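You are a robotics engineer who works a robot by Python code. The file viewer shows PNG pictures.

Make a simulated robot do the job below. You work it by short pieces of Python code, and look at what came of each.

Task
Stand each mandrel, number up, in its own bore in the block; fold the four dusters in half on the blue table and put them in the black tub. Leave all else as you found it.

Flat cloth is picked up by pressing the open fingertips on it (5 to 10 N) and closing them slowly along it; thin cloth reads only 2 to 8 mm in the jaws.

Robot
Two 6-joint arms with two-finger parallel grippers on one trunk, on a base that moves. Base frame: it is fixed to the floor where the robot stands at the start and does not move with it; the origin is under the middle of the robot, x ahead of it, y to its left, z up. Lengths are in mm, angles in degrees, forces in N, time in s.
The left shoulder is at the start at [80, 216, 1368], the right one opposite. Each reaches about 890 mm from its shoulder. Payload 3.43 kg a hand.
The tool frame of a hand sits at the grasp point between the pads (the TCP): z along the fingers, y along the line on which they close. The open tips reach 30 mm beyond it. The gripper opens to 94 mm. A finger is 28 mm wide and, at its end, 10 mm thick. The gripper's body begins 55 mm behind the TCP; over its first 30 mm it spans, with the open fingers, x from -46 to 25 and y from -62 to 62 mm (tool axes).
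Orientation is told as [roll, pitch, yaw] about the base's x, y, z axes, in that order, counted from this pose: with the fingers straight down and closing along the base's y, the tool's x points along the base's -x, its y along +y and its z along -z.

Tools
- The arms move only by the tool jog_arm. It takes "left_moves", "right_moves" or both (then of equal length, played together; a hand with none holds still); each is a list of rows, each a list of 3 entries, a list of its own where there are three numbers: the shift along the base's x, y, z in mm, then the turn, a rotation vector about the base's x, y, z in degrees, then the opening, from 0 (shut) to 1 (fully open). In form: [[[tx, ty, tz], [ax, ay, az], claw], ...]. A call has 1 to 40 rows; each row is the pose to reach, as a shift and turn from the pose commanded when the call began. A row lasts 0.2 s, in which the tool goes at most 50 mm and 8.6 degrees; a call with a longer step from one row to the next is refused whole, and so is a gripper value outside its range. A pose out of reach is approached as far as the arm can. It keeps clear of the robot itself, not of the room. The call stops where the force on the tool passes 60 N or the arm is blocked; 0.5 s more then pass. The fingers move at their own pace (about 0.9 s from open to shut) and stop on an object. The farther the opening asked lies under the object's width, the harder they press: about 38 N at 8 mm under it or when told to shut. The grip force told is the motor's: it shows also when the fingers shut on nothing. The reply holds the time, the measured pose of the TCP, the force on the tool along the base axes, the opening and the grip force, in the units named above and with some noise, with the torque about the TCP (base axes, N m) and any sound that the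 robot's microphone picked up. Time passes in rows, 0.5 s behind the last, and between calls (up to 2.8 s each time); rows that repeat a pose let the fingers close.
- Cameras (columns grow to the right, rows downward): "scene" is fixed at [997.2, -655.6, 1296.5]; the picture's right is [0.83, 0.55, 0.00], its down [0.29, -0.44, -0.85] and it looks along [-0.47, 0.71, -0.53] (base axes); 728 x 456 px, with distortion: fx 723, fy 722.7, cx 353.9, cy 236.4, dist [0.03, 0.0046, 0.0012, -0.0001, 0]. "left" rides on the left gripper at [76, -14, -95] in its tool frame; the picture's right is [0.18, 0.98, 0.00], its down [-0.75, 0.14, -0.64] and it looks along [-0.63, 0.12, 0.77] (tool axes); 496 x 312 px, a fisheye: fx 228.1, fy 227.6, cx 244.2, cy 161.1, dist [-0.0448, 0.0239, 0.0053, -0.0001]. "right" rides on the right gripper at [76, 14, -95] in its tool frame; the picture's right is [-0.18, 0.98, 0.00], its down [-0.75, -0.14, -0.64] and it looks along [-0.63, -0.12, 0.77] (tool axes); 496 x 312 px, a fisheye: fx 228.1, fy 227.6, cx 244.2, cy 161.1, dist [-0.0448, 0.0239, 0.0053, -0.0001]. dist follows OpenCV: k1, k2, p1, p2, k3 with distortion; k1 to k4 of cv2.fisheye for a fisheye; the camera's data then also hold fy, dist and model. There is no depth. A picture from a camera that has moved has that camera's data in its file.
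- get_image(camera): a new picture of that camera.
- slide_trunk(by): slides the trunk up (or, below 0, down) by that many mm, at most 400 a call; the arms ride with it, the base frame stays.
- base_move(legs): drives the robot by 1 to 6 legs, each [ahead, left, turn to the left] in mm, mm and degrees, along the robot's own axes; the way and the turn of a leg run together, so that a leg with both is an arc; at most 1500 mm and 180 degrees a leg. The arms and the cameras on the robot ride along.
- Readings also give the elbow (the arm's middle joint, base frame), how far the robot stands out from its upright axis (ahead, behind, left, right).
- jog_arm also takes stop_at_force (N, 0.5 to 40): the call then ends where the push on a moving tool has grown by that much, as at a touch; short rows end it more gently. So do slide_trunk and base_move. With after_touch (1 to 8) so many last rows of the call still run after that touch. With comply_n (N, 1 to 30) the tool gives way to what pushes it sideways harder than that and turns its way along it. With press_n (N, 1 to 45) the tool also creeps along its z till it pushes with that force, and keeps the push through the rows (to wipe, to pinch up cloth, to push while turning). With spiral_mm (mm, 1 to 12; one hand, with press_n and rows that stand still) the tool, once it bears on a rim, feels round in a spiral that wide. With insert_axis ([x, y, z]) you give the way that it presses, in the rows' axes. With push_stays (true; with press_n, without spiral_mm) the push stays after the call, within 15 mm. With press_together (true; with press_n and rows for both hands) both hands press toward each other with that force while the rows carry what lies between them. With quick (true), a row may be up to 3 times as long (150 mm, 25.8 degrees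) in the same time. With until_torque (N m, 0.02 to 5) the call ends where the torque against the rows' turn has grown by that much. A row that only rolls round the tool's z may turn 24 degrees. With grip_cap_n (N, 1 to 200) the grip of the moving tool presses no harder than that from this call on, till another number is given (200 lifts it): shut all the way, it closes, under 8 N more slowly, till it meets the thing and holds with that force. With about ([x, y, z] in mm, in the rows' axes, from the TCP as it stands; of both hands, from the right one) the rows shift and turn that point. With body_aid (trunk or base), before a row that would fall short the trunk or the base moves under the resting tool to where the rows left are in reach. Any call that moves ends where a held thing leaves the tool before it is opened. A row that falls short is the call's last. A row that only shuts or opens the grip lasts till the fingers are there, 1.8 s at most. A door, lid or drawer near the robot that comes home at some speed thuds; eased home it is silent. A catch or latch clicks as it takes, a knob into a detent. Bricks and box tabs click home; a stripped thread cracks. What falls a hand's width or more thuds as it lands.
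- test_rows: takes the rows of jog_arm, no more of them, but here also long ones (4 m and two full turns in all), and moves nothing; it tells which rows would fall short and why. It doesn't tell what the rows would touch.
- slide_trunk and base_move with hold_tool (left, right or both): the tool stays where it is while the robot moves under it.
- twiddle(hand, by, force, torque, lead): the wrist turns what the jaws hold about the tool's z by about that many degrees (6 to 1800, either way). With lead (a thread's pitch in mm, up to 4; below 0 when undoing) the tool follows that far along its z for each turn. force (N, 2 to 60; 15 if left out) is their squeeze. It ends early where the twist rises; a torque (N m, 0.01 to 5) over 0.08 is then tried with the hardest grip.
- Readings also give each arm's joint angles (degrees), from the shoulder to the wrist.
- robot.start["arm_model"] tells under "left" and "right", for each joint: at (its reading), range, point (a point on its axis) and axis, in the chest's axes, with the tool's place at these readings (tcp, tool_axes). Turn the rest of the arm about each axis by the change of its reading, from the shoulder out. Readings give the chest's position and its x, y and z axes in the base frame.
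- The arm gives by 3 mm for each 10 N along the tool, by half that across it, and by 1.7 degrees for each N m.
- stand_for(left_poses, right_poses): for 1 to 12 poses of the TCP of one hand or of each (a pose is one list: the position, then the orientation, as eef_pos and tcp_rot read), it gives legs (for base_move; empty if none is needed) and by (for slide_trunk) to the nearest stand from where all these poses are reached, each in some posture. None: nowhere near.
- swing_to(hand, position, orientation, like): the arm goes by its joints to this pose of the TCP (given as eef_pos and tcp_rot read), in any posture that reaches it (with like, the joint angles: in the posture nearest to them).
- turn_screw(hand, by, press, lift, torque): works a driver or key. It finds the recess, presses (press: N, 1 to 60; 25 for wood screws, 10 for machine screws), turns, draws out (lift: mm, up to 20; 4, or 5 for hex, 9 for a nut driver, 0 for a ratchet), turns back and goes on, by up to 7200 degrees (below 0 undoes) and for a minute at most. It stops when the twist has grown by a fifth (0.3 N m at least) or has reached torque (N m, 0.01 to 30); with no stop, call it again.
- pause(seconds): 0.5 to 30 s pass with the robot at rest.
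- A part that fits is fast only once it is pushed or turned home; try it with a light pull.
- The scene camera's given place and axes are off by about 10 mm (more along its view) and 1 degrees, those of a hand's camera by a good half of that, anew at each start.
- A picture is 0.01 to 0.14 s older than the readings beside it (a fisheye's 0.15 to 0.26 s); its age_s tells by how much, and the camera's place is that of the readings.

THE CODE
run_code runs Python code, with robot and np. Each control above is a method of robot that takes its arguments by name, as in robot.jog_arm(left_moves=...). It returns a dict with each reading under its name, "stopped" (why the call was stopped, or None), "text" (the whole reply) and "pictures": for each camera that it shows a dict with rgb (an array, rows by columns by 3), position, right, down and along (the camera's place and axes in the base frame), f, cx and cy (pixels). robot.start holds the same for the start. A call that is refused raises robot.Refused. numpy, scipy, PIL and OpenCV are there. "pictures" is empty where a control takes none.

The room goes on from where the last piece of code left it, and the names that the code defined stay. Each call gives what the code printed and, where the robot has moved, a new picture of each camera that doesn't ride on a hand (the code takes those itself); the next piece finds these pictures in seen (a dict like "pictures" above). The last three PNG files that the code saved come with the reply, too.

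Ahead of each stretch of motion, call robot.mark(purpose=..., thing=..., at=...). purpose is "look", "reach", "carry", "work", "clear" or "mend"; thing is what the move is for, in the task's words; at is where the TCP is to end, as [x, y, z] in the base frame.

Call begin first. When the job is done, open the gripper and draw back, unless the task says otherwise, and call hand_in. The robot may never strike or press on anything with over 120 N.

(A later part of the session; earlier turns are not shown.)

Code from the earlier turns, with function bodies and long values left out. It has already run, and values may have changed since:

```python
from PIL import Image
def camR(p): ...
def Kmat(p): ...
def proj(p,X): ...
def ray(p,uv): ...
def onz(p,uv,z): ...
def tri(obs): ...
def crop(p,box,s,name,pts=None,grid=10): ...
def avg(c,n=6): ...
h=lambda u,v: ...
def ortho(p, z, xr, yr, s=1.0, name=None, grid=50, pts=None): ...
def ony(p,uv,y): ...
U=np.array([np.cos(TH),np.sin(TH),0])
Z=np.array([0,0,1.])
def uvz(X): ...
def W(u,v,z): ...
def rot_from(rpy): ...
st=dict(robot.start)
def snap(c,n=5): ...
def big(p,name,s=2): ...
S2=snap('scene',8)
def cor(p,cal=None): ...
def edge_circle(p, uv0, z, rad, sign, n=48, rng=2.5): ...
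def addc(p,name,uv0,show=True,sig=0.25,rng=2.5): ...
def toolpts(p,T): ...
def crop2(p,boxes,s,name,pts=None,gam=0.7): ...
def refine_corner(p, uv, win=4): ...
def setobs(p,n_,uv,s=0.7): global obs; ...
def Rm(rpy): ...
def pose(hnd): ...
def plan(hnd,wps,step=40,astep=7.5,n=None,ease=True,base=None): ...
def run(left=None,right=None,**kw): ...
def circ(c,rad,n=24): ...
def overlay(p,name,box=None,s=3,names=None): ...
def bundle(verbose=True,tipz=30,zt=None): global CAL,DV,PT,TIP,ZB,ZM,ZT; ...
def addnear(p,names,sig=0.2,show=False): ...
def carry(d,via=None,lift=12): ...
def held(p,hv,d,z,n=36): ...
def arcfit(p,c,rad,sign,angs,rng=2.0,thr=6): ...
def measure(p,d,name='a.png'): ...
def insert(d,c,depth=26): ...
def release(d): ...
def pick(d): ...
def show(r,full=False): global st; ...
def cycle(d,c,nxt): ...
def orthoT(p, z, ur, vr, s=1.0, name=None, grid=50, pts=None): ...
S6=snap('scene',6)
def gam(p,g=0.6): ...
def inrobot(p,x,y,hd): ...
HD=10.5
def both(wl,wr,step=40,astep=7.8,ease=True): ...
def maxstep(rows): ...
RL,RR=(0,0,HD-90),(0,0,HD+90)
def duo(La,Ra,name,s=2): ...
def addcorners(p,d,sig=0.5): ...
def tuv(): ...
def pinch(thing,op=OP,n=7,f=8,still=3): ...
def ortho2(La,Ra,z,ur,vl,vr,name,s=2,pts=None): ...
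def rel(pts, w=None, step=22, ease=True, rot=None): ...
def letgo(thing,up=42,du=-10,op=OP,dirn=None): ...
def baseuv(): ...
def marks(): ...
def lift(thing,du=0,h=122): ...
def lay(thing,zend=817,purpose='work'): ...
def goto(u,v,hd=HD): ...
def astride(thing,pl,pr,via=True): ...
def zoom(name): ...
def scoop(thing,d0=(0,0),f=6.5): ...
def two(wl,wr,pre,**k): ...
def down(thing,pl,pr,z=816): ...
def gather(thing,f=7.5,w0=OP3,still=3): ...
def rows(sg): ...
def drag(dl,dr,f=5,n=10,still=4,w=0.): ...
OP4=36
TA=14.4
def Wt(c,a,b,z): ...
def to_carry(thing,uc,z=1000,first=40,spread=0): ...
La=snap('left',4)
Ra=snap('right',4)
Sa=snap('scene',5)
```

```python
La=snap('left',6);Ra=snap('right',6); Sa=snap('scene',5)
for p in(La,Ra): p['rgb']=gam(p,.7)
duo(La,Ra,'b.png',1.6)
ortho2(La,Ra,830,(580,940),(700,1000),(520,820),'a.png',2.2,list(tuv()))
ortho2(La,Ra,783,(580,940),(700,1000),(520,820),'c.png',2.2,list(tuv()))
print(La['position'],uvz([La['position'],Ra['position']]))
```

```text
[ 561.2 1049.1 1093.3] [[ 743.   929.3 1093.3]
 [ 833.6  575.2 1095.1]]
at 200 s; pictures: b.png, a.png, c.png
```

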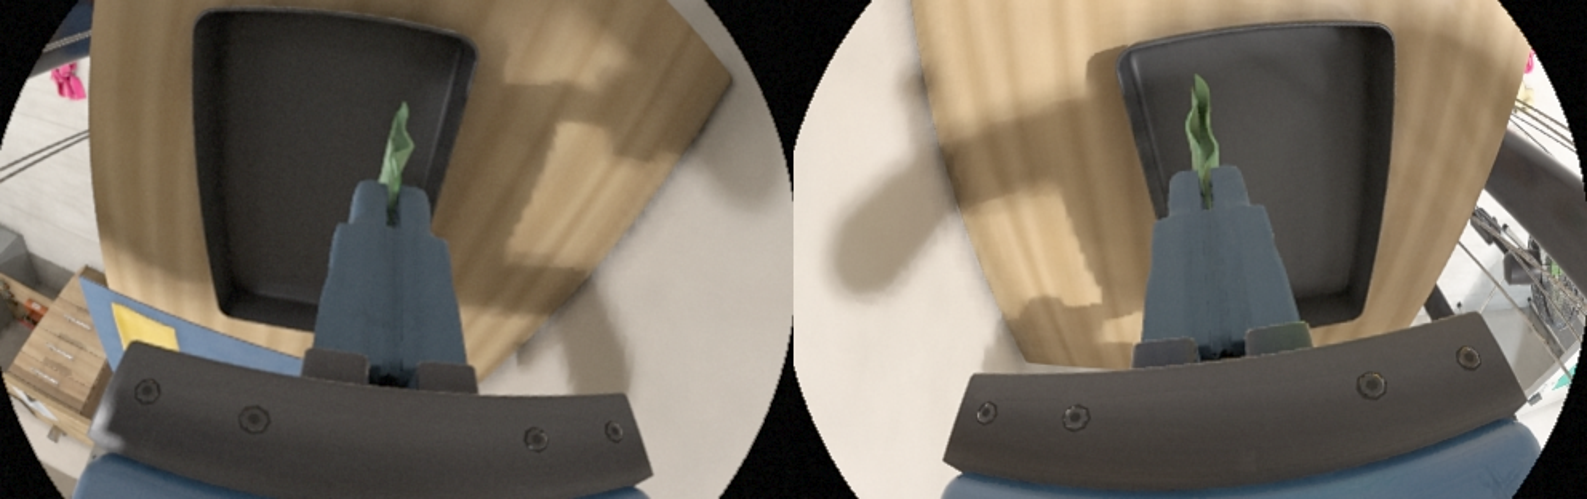

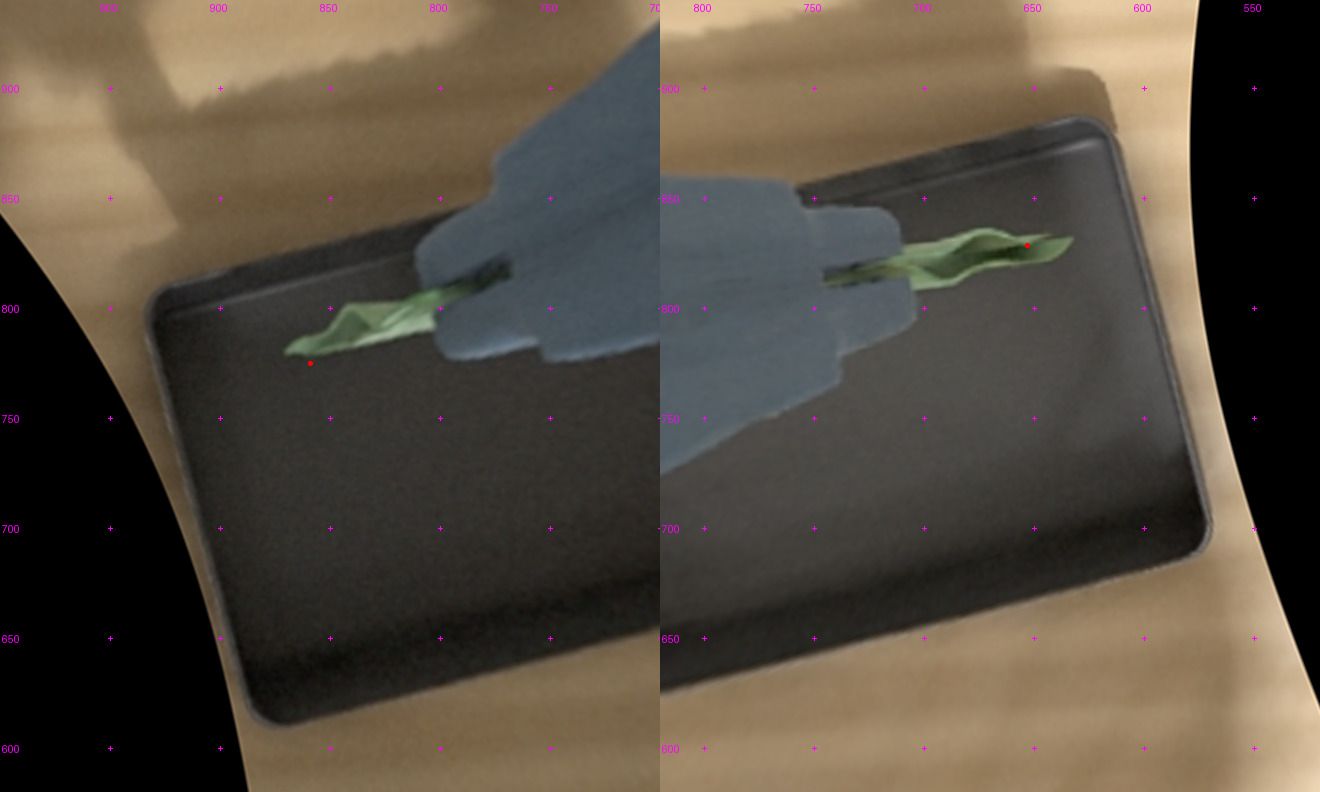

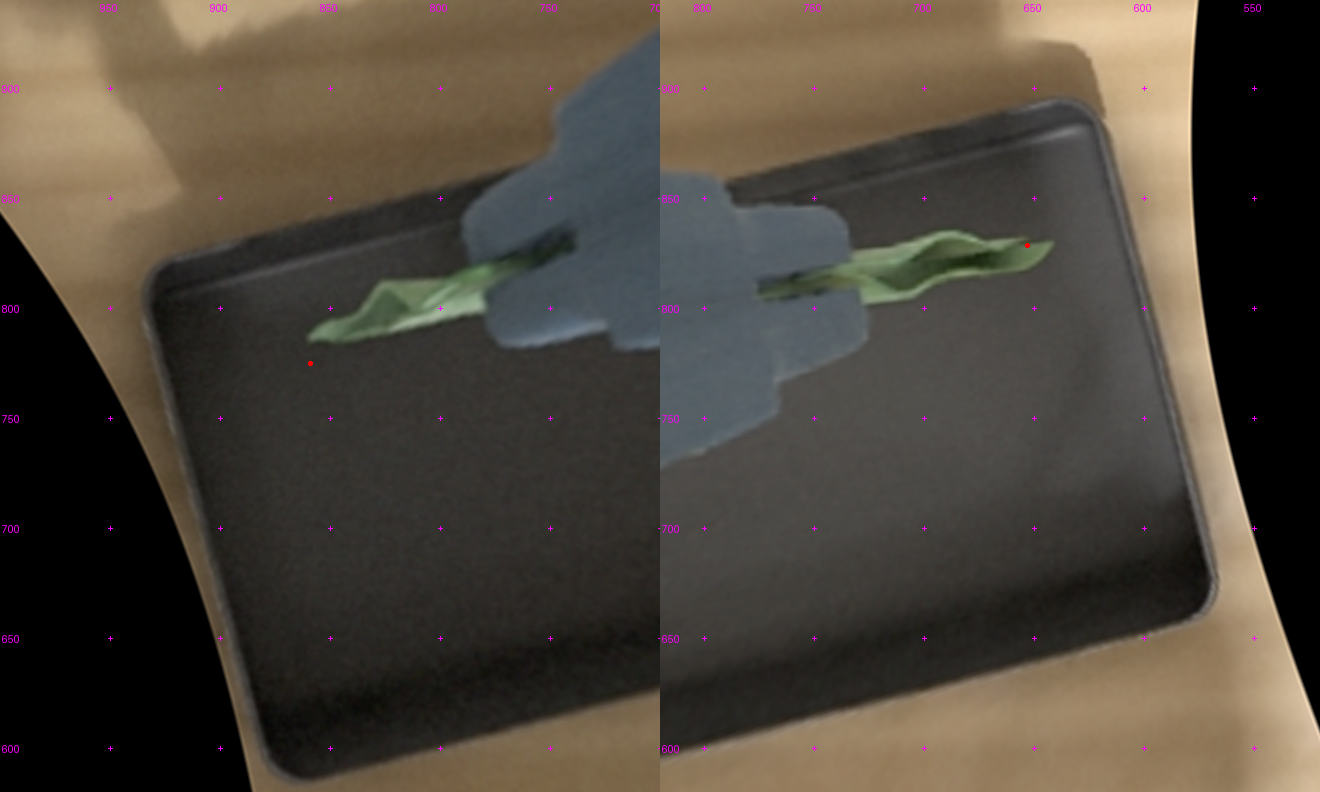

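```python
a=np.hstack([S2['rgb'][0:110,360:470],S6['rgb'][0:110,360:470],Sa['rgb'][0:110,360:470]]); Image.fromarray(a).resize((1320,440),Image.BICUBIC).save('a.png')
crop(Ra,(380,60,496,260),5,'b.png')
print(uvz(ony(cor(Sa),[(412,50)],1050)),uvz(ony(cor(Sa),[(412,50)],1100)))
```

```text
[[ 225.  1026.2  646.4]] [[ 206.2 1080.5  627.4]]
at 200 s; pictures: a.png, b.png
```

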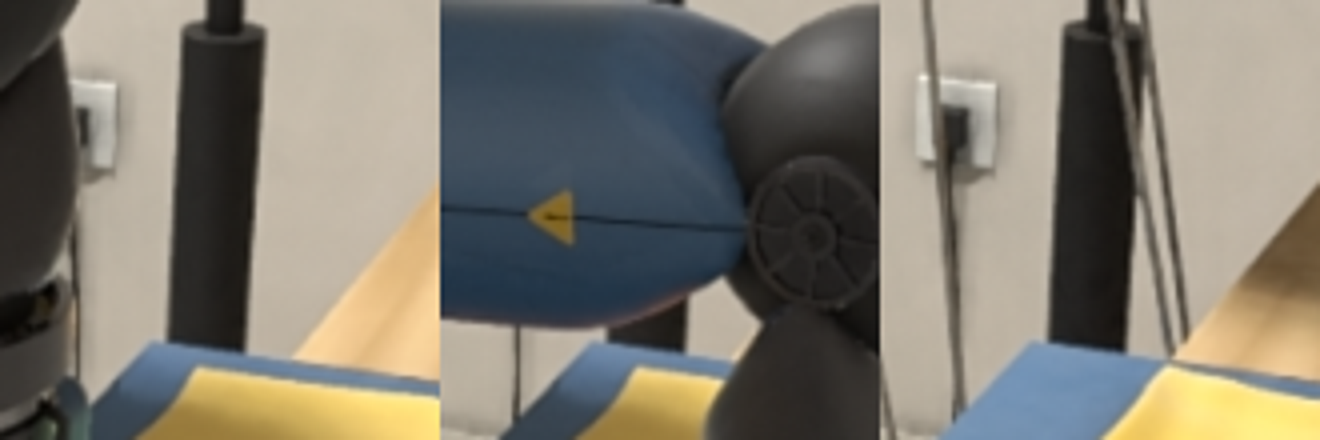

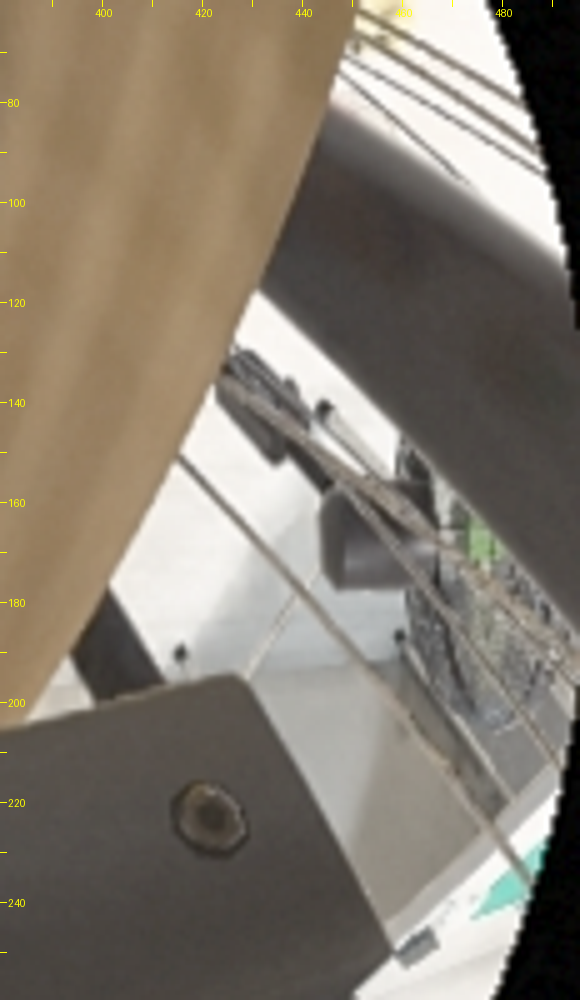

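```python
TC=(747,751); TA=14.3
def tub_ab(P):
    t=np.radians(TA); d=np.atleast_2d(P)[:,:2]-TC; return np.c_[d@[np.cos(t),np.sin(t)],d@[-np.sin(t),np.cos(t)]]
def into_tub(thing,floor=0,a_td=80,a_end=-44,b=0):
    T=tuv(); half=np.linalg.norm(T[0,:2]-T[1,:2])/2; a0,b0=tub_ab(T).mean(0); tr=a_td-a_end
    rl,rr=(0,0,HD-90+TA),(0,0,HD+90+TA)
    def wp(seq): return [(Wt(TC,a,bb+half,z),rl,None) for a,bb,z in seq],[(Wt(TC,a,bb-half,z),rr,None) for a,bb,z in seq]
    robot.mark(purpose='carry',thing=thing,at=Wt(TC,a_end,b-half,820+floor).tolist())
    l,r_=both(*wp([(a_td*.8+.2*a0,b*.8+.2*b0,982),(a_td,b,937+floor)]),step=16)
    t=robot.test_rows(left_moves=l,right_moves=r_)['text']; assert t.startswith('every'),t
    r=run(l,r_); assert not r['stopped']
    l,r_=both(*wp([(a_td-8,b,925+floor),(a_td-33,b,903+floor),(a_td-79,b,861+floor),(a_end,b,821+floor)]),step=16)
    t=robot.test_rows(left_moves=l,right_moves=r_)['text']; assert t.startswith('every'),t
    r=run(l,r_); print(tuv(),tub_ab(tuv())); return r
r=into_tub('green duster')
La=snap('left',3);Ra=snap('right',3)
for p in(La,Ra): p['rgb']=gam(p,.8)
duo(La,Ra,'b.png',1.6)
```

```text
left [ 626. 1004.  937.] [ -0.2   0.  -65.2] F [ 0.  -0.7 -0.3] w 2.4 g 38.5 q [-9.0, 26.5, 0.0, 67.1, 0.1, -93.8, -66.5]
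right [714.6 810.3 936.3] [  0.   -0.2 114.6] F [ 0.7 -2.5  1.4] w 2.4 g 38.0 q [-14.4, 41.3, 0.0, 41.2, 0.2, -82.5, -89.9]
  t 201.9 stopped None chest [73.3, 765.7, 1467.1]
{'stops so far': 1}
left [513.4 952.2 822.9] [  0.5   0.  -65.2] F [ 0.1 -2.   3.8] w 2.4 g 38.0 q [-16.2, 9.1, 0.0, 71.7, -0.2, -80.4, -59.4]
right [601.6 759.7 822.1] [ -0.1   0.3 115.1] F [ 0.8 -0.7  1.5] w 2.4 g 38.0 q [-14.7, 19.0, 0.0, 57.6, -0.3, -76.5, -89.9]
  t 205.3 stopped None chest [72.7, 765.6, 1467.2]
{'stops so far': 1}
[[678.3 842.7 822.9]
 [730.  637.3 822.1]] [[ -43.9  105.8]
 [ -44.6 -105.9]]
at 205 s; pictures: scene, b.png
```

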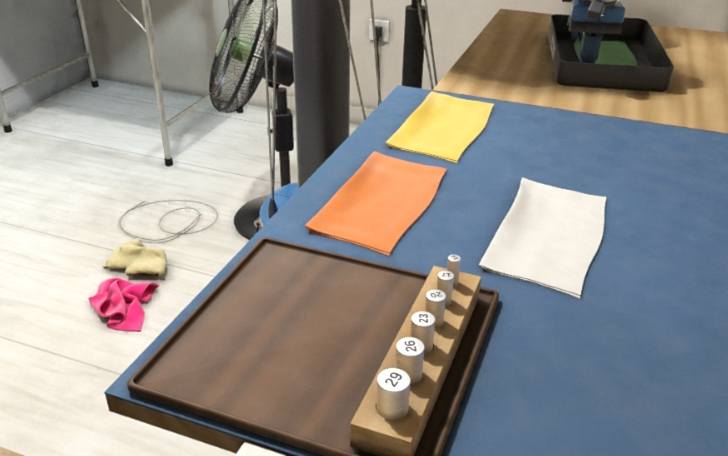

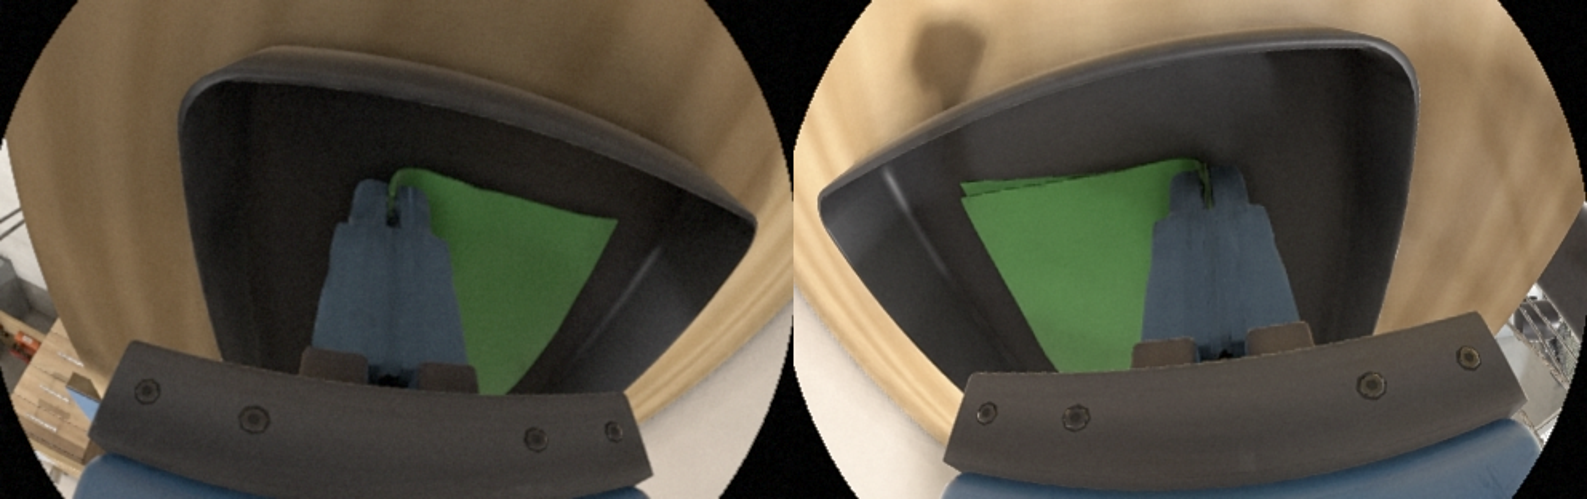

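```python
AD=W(np.cos(np.radians(TA)),np.sin(np.radians(TA)),0)
r=letgo('green duster',up=62,du=-7,op=36,dirn=AD)
```

```text
left [505.8 949.1 883.4] [  0.2  -0.1 -65.2] F [-0.4 -1.  -1.7] w 35.6 g 0.1 q [-16.6, 6.2, 0.0, 86.4, 0.0, -92.4, -59.0]
right [595.7 756.2 883.8] [ -0.1   0.3 115.1] F [ 0.7 -1.6 -1.2] w 36.4 g 0.0 q [-14.7, 14.9, 0.0, 75.0, -0.3, -89.8, -90.0]
  t 207.4 stopped None chest [72.7, 765.7, 1467.1]
{'stops so far': 1}
[[670.3 841.  883.4]
 [723.5 635.  883.8]]
at 207 s; pictures: scene
```

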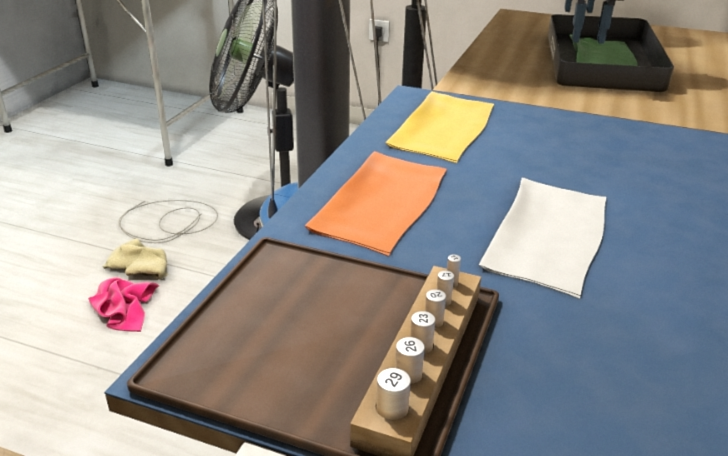

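```python
La=snap('left',5);Ra=snap('right',5); Sa=snap('scene',5)
for p in(La,Ra): p['rgb']=gam(p,.8)
ortho2(La,Ra,790,(600,900),(700,940),(570,810),'a.png',2.8,list(tuv()))
crop(gam(Sa,.8),(530,0,700,110),6,'b.png')
crop(gam(Sa,1),(290,70,660,310),4,'c.png')
```

```text
at 207 s; pictures: a.png, b.png, c.png
```

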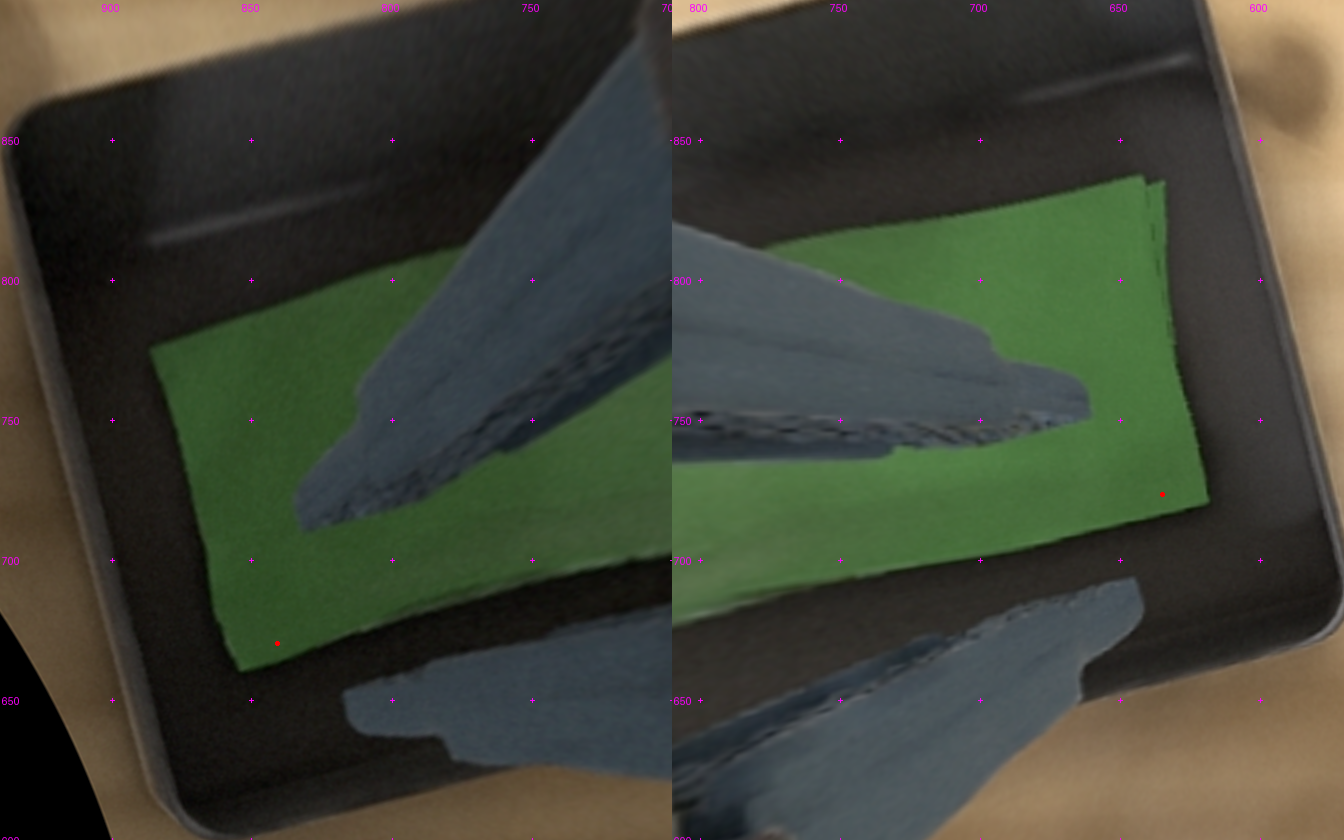

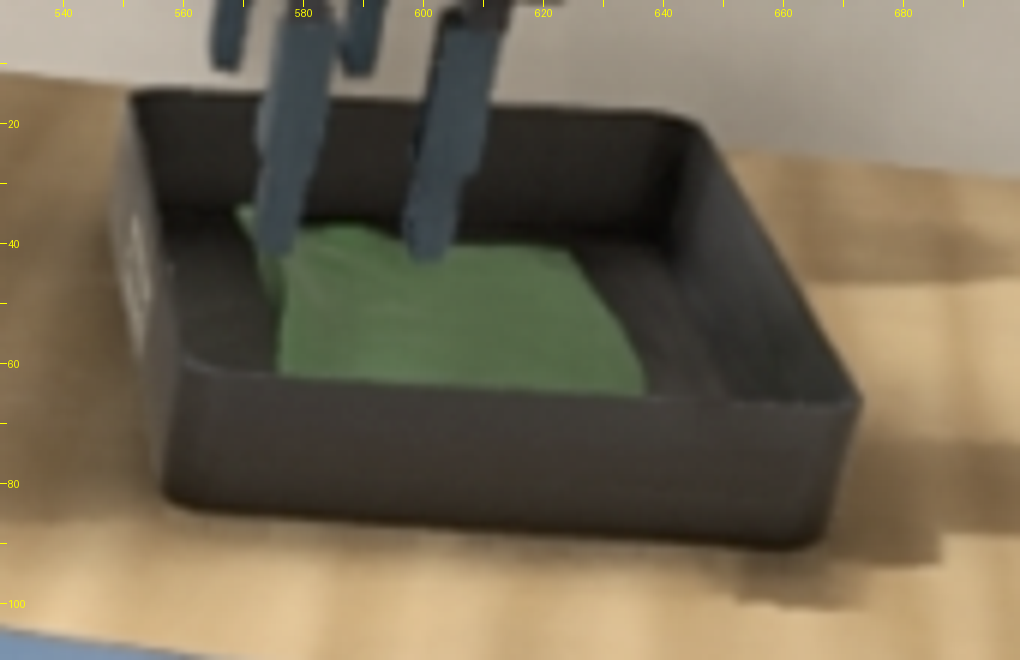

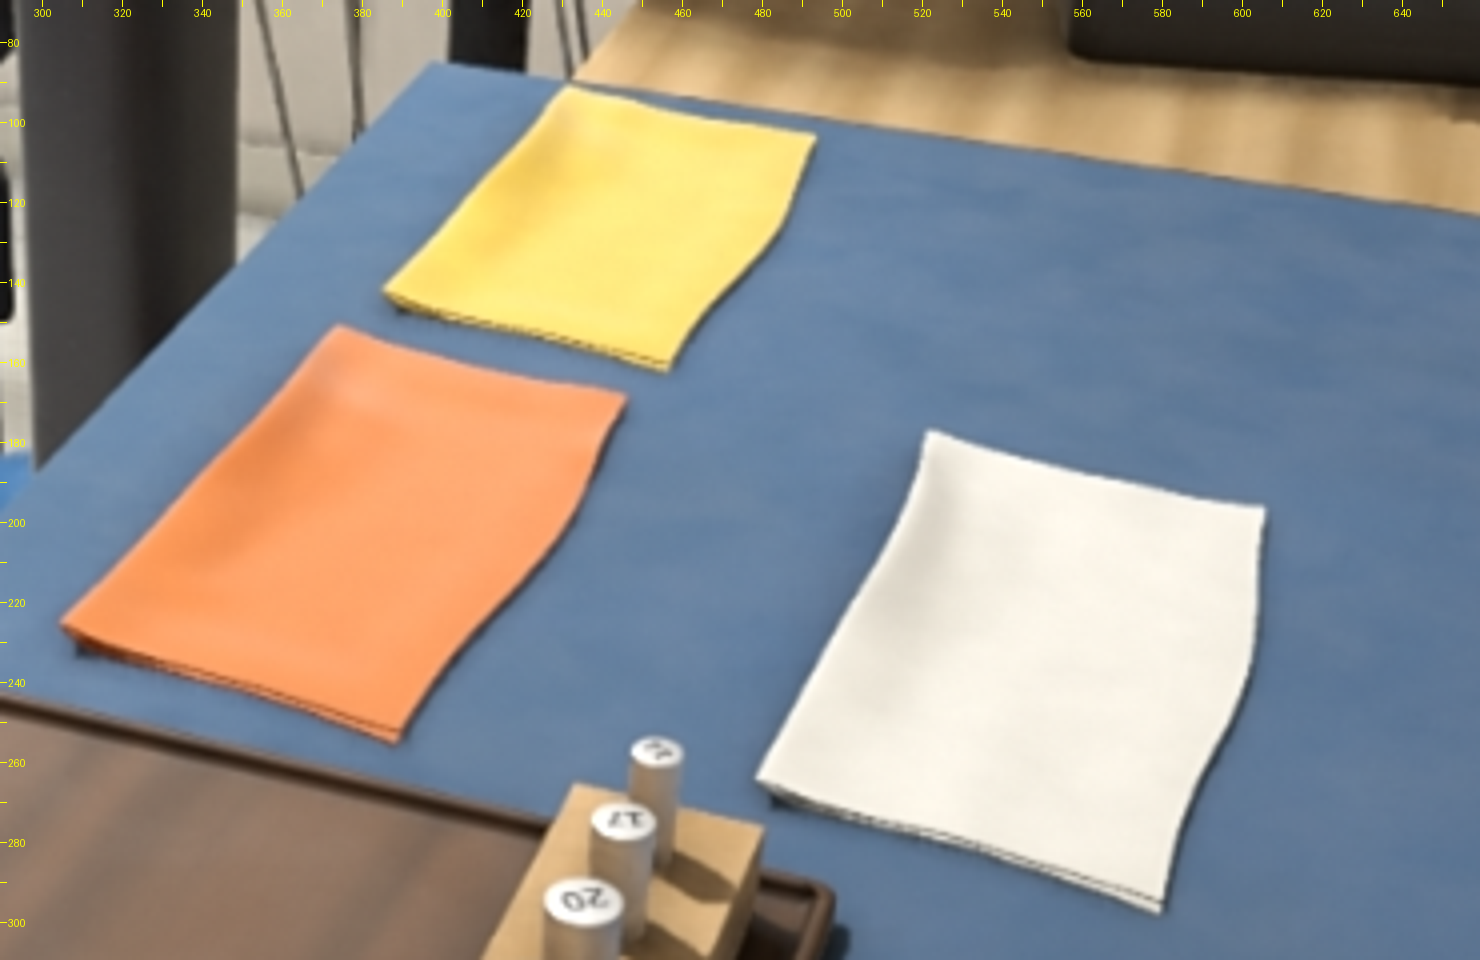

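```python
robot.mark(purpose='reach',thing='yellow duster',at=W(534,186,813).tolist())
r=goto(210,298)
```

```text
left [583.2 527.6 882.8] [  0.1  -0.2 -64.7] F [ 0.1 -0.7 -1.3] w 35.6 g 0.1 q [-16.6, 6.3, 0.0, 86.3, 0.0, -92.4, -59.0]
right [674.3 335.9 883.7] [  0.    0.4 115.6] F [-1.  -1.4  0.2] w 36.4 g 0.0 q [-14.7, 15.0, 0.0, 74.9, -0.3, -89.8, -90.0]
  t 210.5 stopped None chest [151.4, 341.4, 1467.1]
{'stops so far': 1}
base [211.1 309.9  11.3] hands [[669.6 412.5 882.8]
 [724.2 207.4 883.7]]
at 210 s; pictures: scene
```

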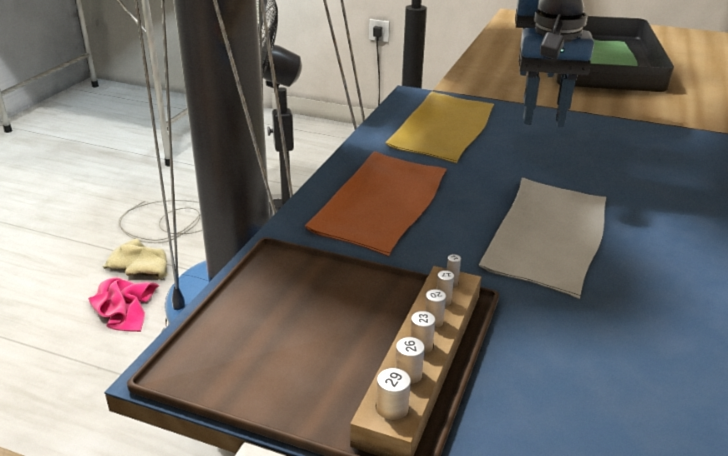

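```python
assert not st['stopped']
def set_on(thing,pl,pr):
    gl,gr=W(*pl,0),W(*pr,0); cl,cr=pose('left')[0]*[1,1,0],pose('right')[0]*[1,1,0]
    l,r_=both([(gl*.9+.1*cl+848*Z,RL,OP4),(gl+830*Z,RL,OP4),(gl+815*Z,RL,OP4)],[(gr*.9+.1*cr+848*Z,RR,OP4),(gr+830*Z,RR,OP4),(gr+815*Z,RR,OP4)],step=32)
    t=robot.test_rows(left_moves=l,right_moves=r_)['text']; assert t.startswith('every'),t
    robot.mark(purpose='reach',thing=thing,at=(gr+813*Z).tolist()); r=run(l,r_); print(tuv()); return r
def roll(thing,d=62):
    robot.mark(purpose='work',thing=thing,at=(pose('right')[0]+d*U-3*Z).tolist())
    return drag((d,0),(d,0),n=7,still=4,w=OP4/94)
def hop(thing,pl,pr,z=834):
    a,b=pose('left')[0],pose('right')[0]; gl,gr=W(*pl,z),W(*pr,z)
    l,r_=both([(a+10*Z,None,None),((a*.6+.4*gl)*[1,1,0]+(z+2)*Z,None,None),(gl,RL,None)],[(b+10*Z,None,None),((b*.6+.4*gr)*[1,1,0]+(z+2)*Z,None,None),(gr,RR,None)],step=14)
    robot.mark(purpose='reach',thing=thing,at=W(*pr,813).tolist()); r=run(l,r_); print(tuv()); return r
set_on('yellow duster',(529,405),(534,187))
r=roll('yellow duster')
La=snap('left',3);Ra=snap('right',3)
ortho2(La,Ra,ZT+3,(470,700),(310,460),(140,290),'a.png',4,list(tuv()))
Sa=snap('scene',4); crop(gam(Sa,.8),(370,50,560,190),6,'c.png')
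```

```text
left [446.  492.6 815.1] [  0.3   0.1 -79.5] F [-0.2 -0.7 -1. ] w 35.6 g 0.1 q [-26.8, -12.5, 0.0, 93.7, -0.2, -81.0, -63.5]
right [490.7 278.9 814.7] [ -0.2   0.  100.6] F [ 2.9 -2.7 -0.9] w 36.4 g 0.1 q [-21.1, -13.6, 0.0, 94.6, 0.0, -80.7, -68.6]
  t 212.8 stopped None chest [151.7, 338.5, 1467.1]
{'stops so far': 1}
[[528.3 403.1 815.1]
 [533.3 184.8 814.7]]
left [506.6 503.7 812.4] [ -0.1   0.1 -79.5] F [-1.8 -0.1  3.8] w 35.6 g 1.0 q [-21.9, -3.3, 0.0, 84.4, -0.1, -81.2, -68.4]
right [551.4 290.4 812.7] [  0.2   0.  100.7] F [-1.4  0.3  3. ] w 35.6 g 0.2 q [-17.0, -4.2, 0.0, 85.3, 0.1, -81.4, -72.9]
  t 215.9 stopped None chest [150.9, 338.4, 1467.1]
{'stops so far': 1}
[[589.9 402.9 812.4]
 [595.1 185.1 812.7]]
at 216 s; pictures: scene, a.png, c.png
```

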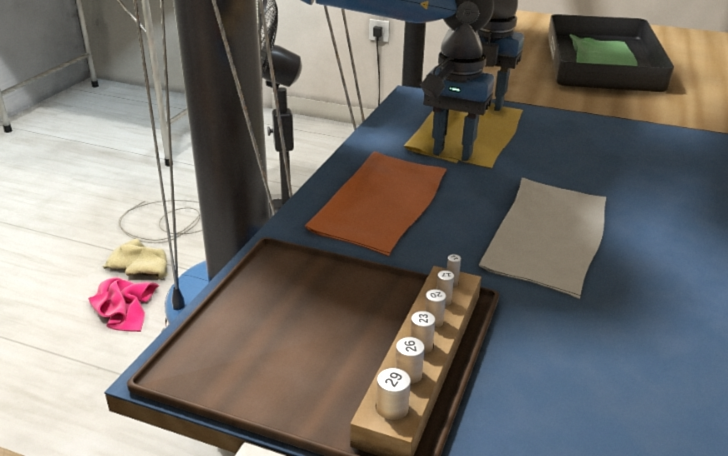

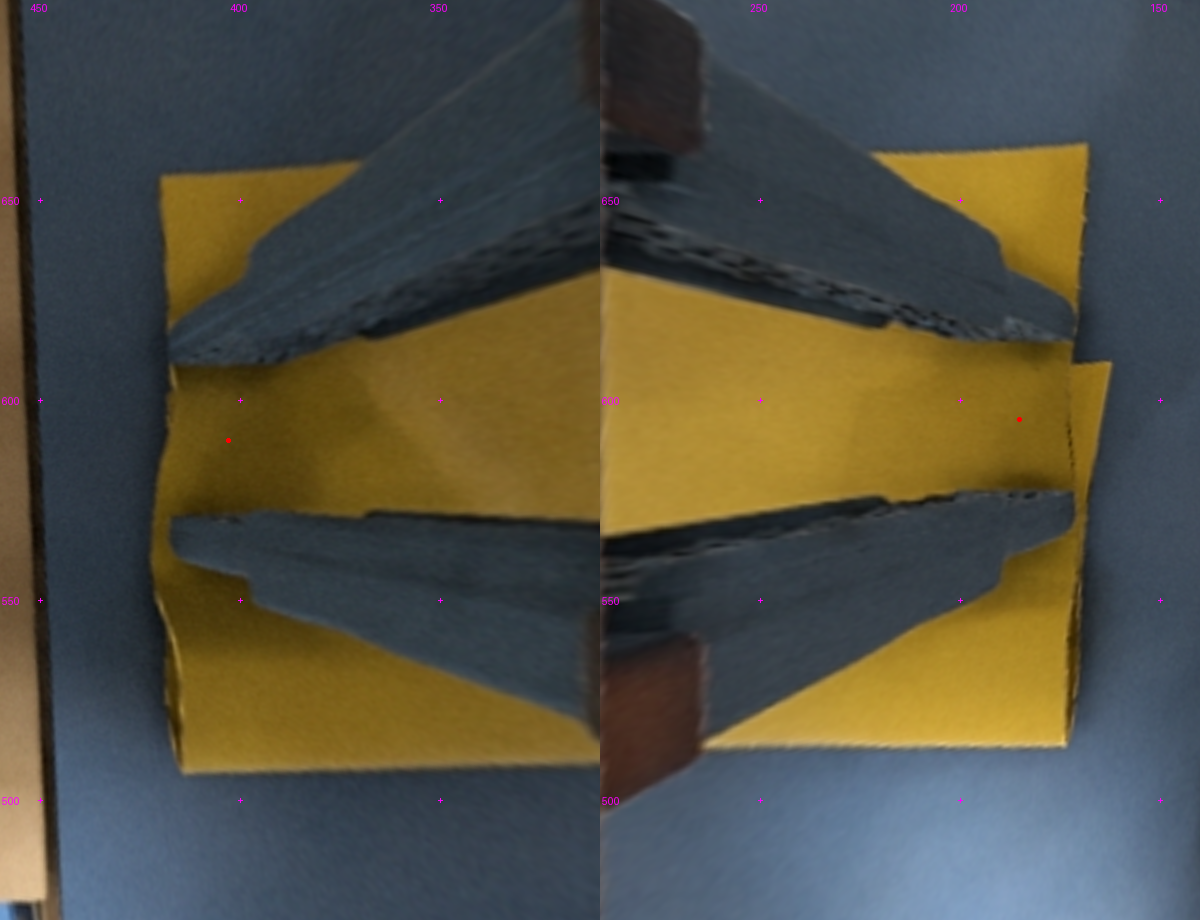

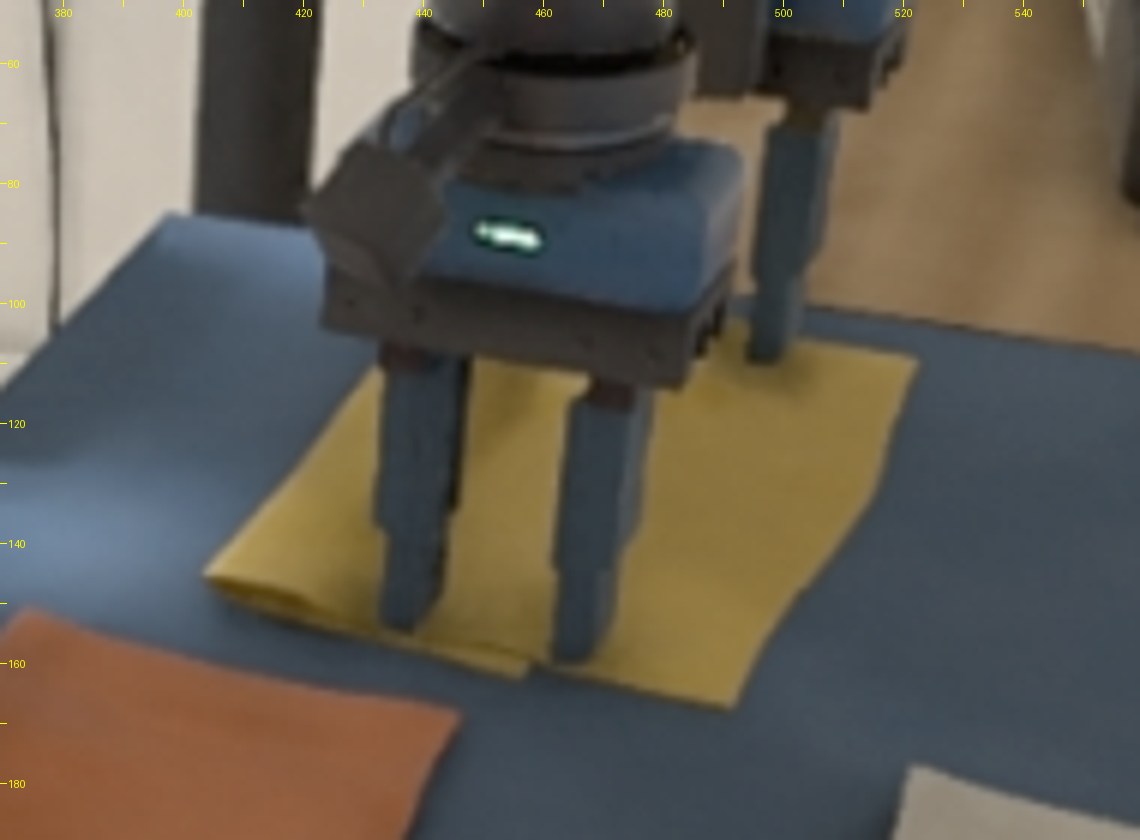

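```python
def hop(thing,pl,pr,z=833):
    a,b=pose('left')[0],pose('right')[0]; gl,gr=W(*pl,0),W(*pr,0)
    f=lambda a,g,R_:[(a+9*Z,None,None),(a*[1,1,0]*.7+.3*g+z*Z,None,None),(a*[1,1,0]*.12+.88*g+z*Z,R_,None),(g+825*Z,R_,None),(g+817.5*Z,R_,None)]
    l,r_=both(f(a,gl,RL),f(b,gr,RR),step=12)
    robot.mark(purpose='reach',thing=thing,at=W(*pr,813).tolist()); r=run(l,r_); print(tuv()); return r
def pinch_full(thing):
    r=pinch(thing,op=OP4,n=6,still=4)
    if r['stopped'] and 'held thing' in r['stopped']:
        w=(r['left_gripper_width']+r['right_gripper_width'])/2
        if w>10: r=pinch(thing,op=w,n=max(1,int(w//6)),still=2)
        else: r=run([[[0,0,0],[0,0,0],0.]],[[[0,0,0],[0,0,0],0.]])
    return r
hop('yellow duster',(532.3,403),(539.5,187))
r=pinch_full('yellow duster')
La,Ra=zoom('c.png'); ortho2(La,Ra,ZT+3,(470,700),(310,460),(140,290),'a.png',4,list(tuv()))
```

```text
left [450.4 494.  816. ] [  0.1   0.1 -79.5] F [-0.4 -0.3  0.2] w 35.6 g 0.0 q [-26.3, -11.9, 0.0, 93.3, -0.2, -81.4, -64.0]
right [497.  282.5 815.7] [ -0.4  -0.2 100.2] F [ 0.5 -1.7 -1.4] w 35.6 g 0.0 q [-21.0, -12.7, 0.0, 94.0, 0.0, -80.8, -68.3]
  t 218.3 stopped None chest [151.6, 338.5, 1467.1]
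{'stops so far': 1}
[[532.9 403.6 816. ]
 [540.2 187.2 815.7]]
left [449.1 492.9 812.4] [  0.1   0.  -79.5] F [-1.1 -0.8  7.5] w 2.4 g 34.5 q [-26.3, -11.6, 0.0, 92.3, 0.0, -80.6, -64.0]
right [495.1 282.4 812.5] [ -0.4  -0.1 100. ] F [-3.9 -2.7  8. ] w 2.4 g 37.8 q [-21.1, -12.5, 0.0, 93.1, 0.0, -80.3, -68.0]
  t 220.8 stopped None chest [149.2, 338.1, 1467.2]
{'left_mean force': [-0.51, 0.14, 6.77], 'right_mean force': [-0.08, -2.24, 6.87], 'stops so far': 1}
[[531.4 402.8 812.4]
 [538.3 187.4 812.5]]
at 221 s; pictures: scene, c.png, a.png
```

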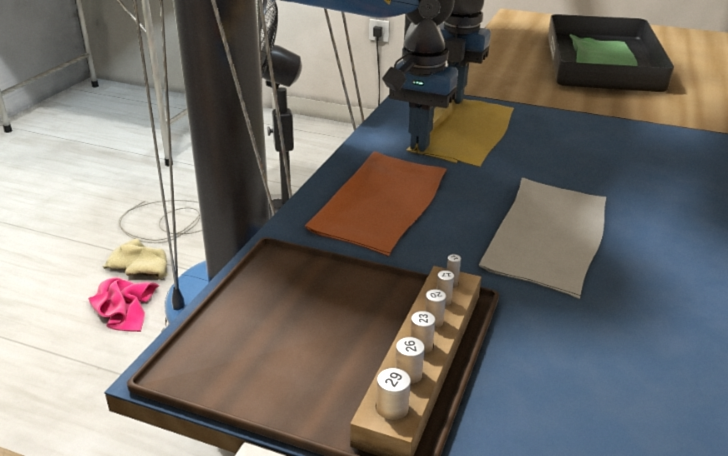

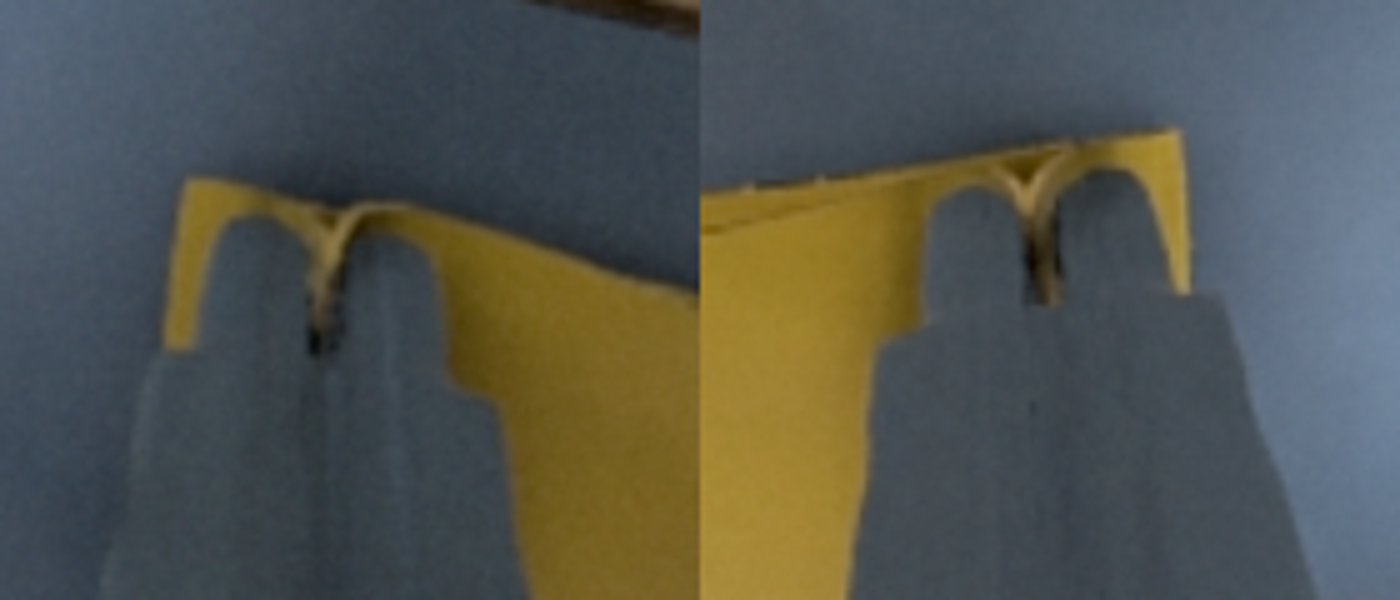

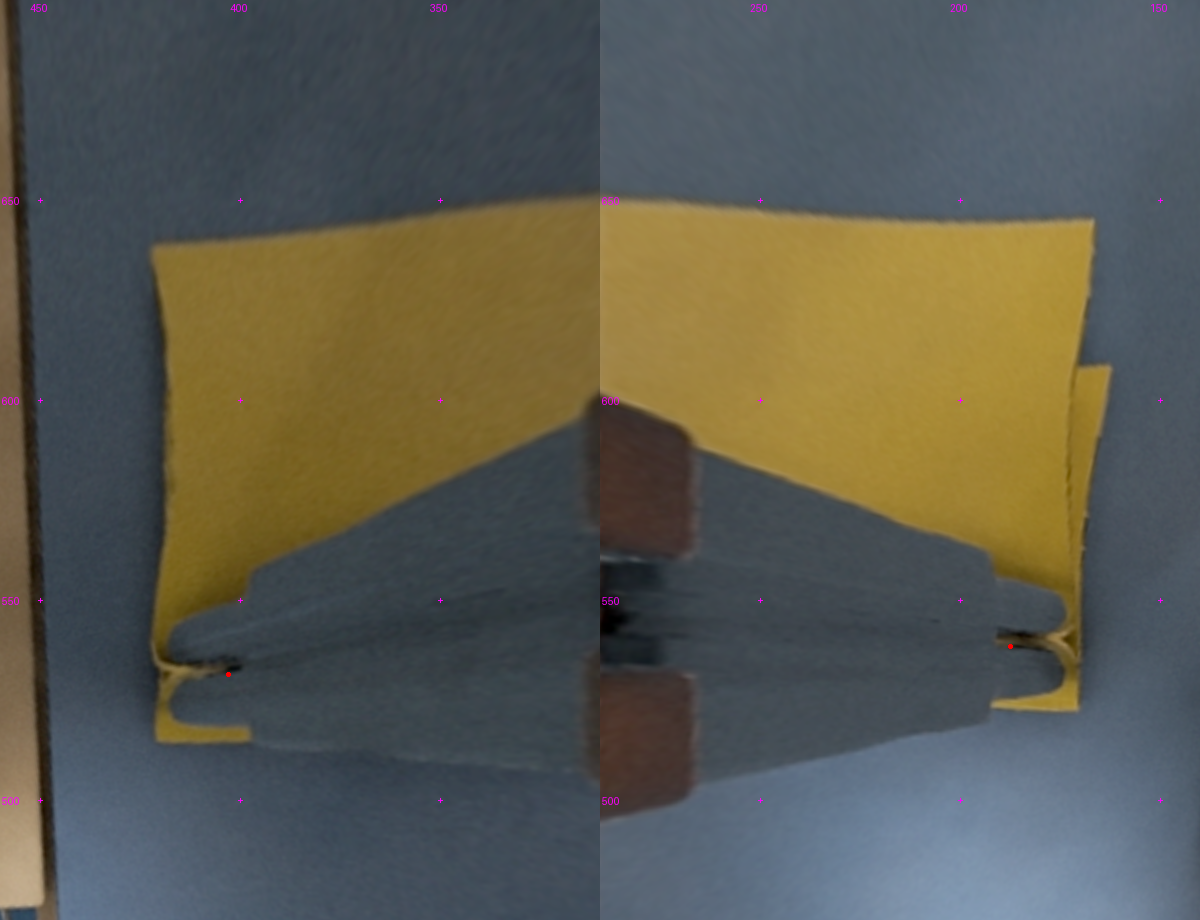

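```python
def to_carry(thing,z=1000,first=50,rel_u=588,rel_v=50):
    T=tuv(); c=T.mean(0); half=np.linalg.norm(T[0,:2]-T[1,:2])/2; b=baseuv(); e=b[2]-HD
    ce=np.array([b[0]+rel_u,b[1]+rel_v+rel_u*np.radians(e)])
    a0=np.degrees(np.arctan2(-(T[0,0]-T[1,0]),T[0,1]-T[1,1])); wl=[];wr=[]
    for k,zz in ((0,c[2]+first),(.12,940),(.5,z-14),(1,z)):
        an=np.radians(a0+(TA+e-a0)*k); cc=W(*(c[:2]+(ce-c[:2])*k),zz); d=half*W(-np.sin(an),np.cos(an),0)
        wl.append((cc+d,(0,0,HD-90+(TA+e)*k),None)); wr.append((cc-d,(0,0,HD+90+(TA+e)*k),None))
    l,r_=both(wl,wr,step=24)
    t=robot.test_rows(left_moves=l,right_moves=r_)['text']; assert t.startswith('every'),t
    robot.mark(purpose='carry',thing=thing,at=wr[-1][0].tolist()); r=run(l,r_); print(tuv()); return r
r=to_carry('yellow duster')
La=snap('left',2);Ra=snap('right',2); duo(La,Ra,'a.png',1.6)
if not r['stopped'] and min(r['left_gripper_width'],r['right_gripper_width'])>1.2:
    robot.mark(purpose='carry',thing='yellow duster',at=W(830,665,1000).tolist()); r=goto(216,714)
```

```text
left [671.9 599.5 997.5] [  0.    0.  -64.8] F [-0.2 -0.6  0.1] w 2.4 g 33.9 q [-6.8, 21.8, 0.0, 85.2, 0.0, -107.1, -68.9]
right [764.1 403.4 996.8] [  0.1  -0.1 115.6] F [-0.2 -2.3 -1.4] w 2.4 g 38.7 q [-17.1, 35.3, 0.0, 63.0, 0.1, -98.4, -87.7]
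  t 225.6 stopped None chest [151.3, 338.3, 1467.1]
{'stops so far': 1}
[[769.9 467.  997.5]
 [824.8 257.4 996.8]]
left [607.8 998.4 997.5] [  0.    0.1 -65. ] F [-0.4 -0.5 -0.1] w 2.4 g 34.3 q [-6.8, 21.8, 0.0, 85.3, 0.0, -107.1, -68.9]
right [699.8 802.1 996.4] [  0.1  -0.2 115.5] F [ 0.9 -1.8 -0.9] w 2.4 g 38.1 q [-17.0, 35.3, 0.0, 63.0, 0.1, -98.4, -87.7]
  t 229.2 stopped None chest [87.3, 737.6, 1467.1]
{'stops so far': 1}
base [221.  713.4  10.7] hands [[779.6 870.9 997.5]
 [834.3 661.1 996.4]]
at 229 s; pictures: scene, a.png
```

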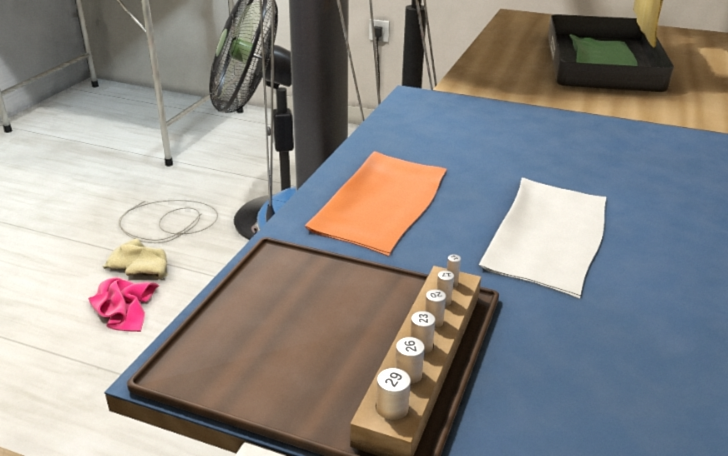

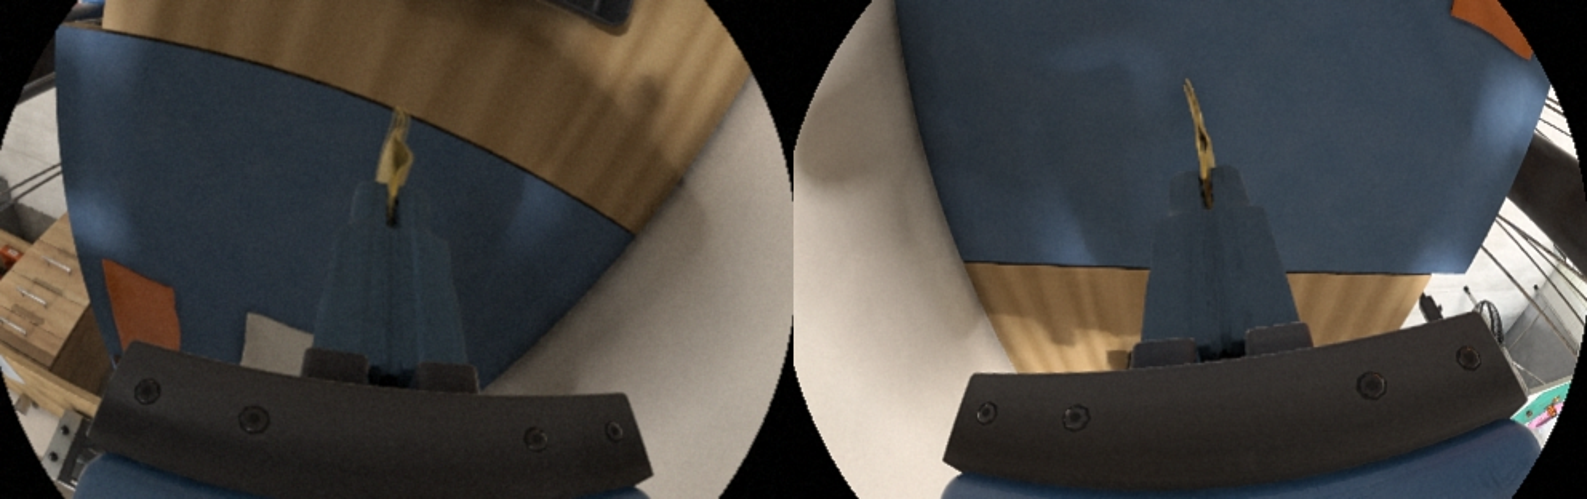

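```python
La=snap('left',4);Ra=snap('right',4); Sa=snap('scene',4)
for p in(La,Ra): p['rgb']=gam(p,.8)
duo(La,Ra,'b.png',1.6)
ortho2(La,Ra,790,(580,940),(700,1000),(520,820),'a.png',2.2,list(tuv()))
```

```text
at 230 s; pictures: b.png, a.png
```

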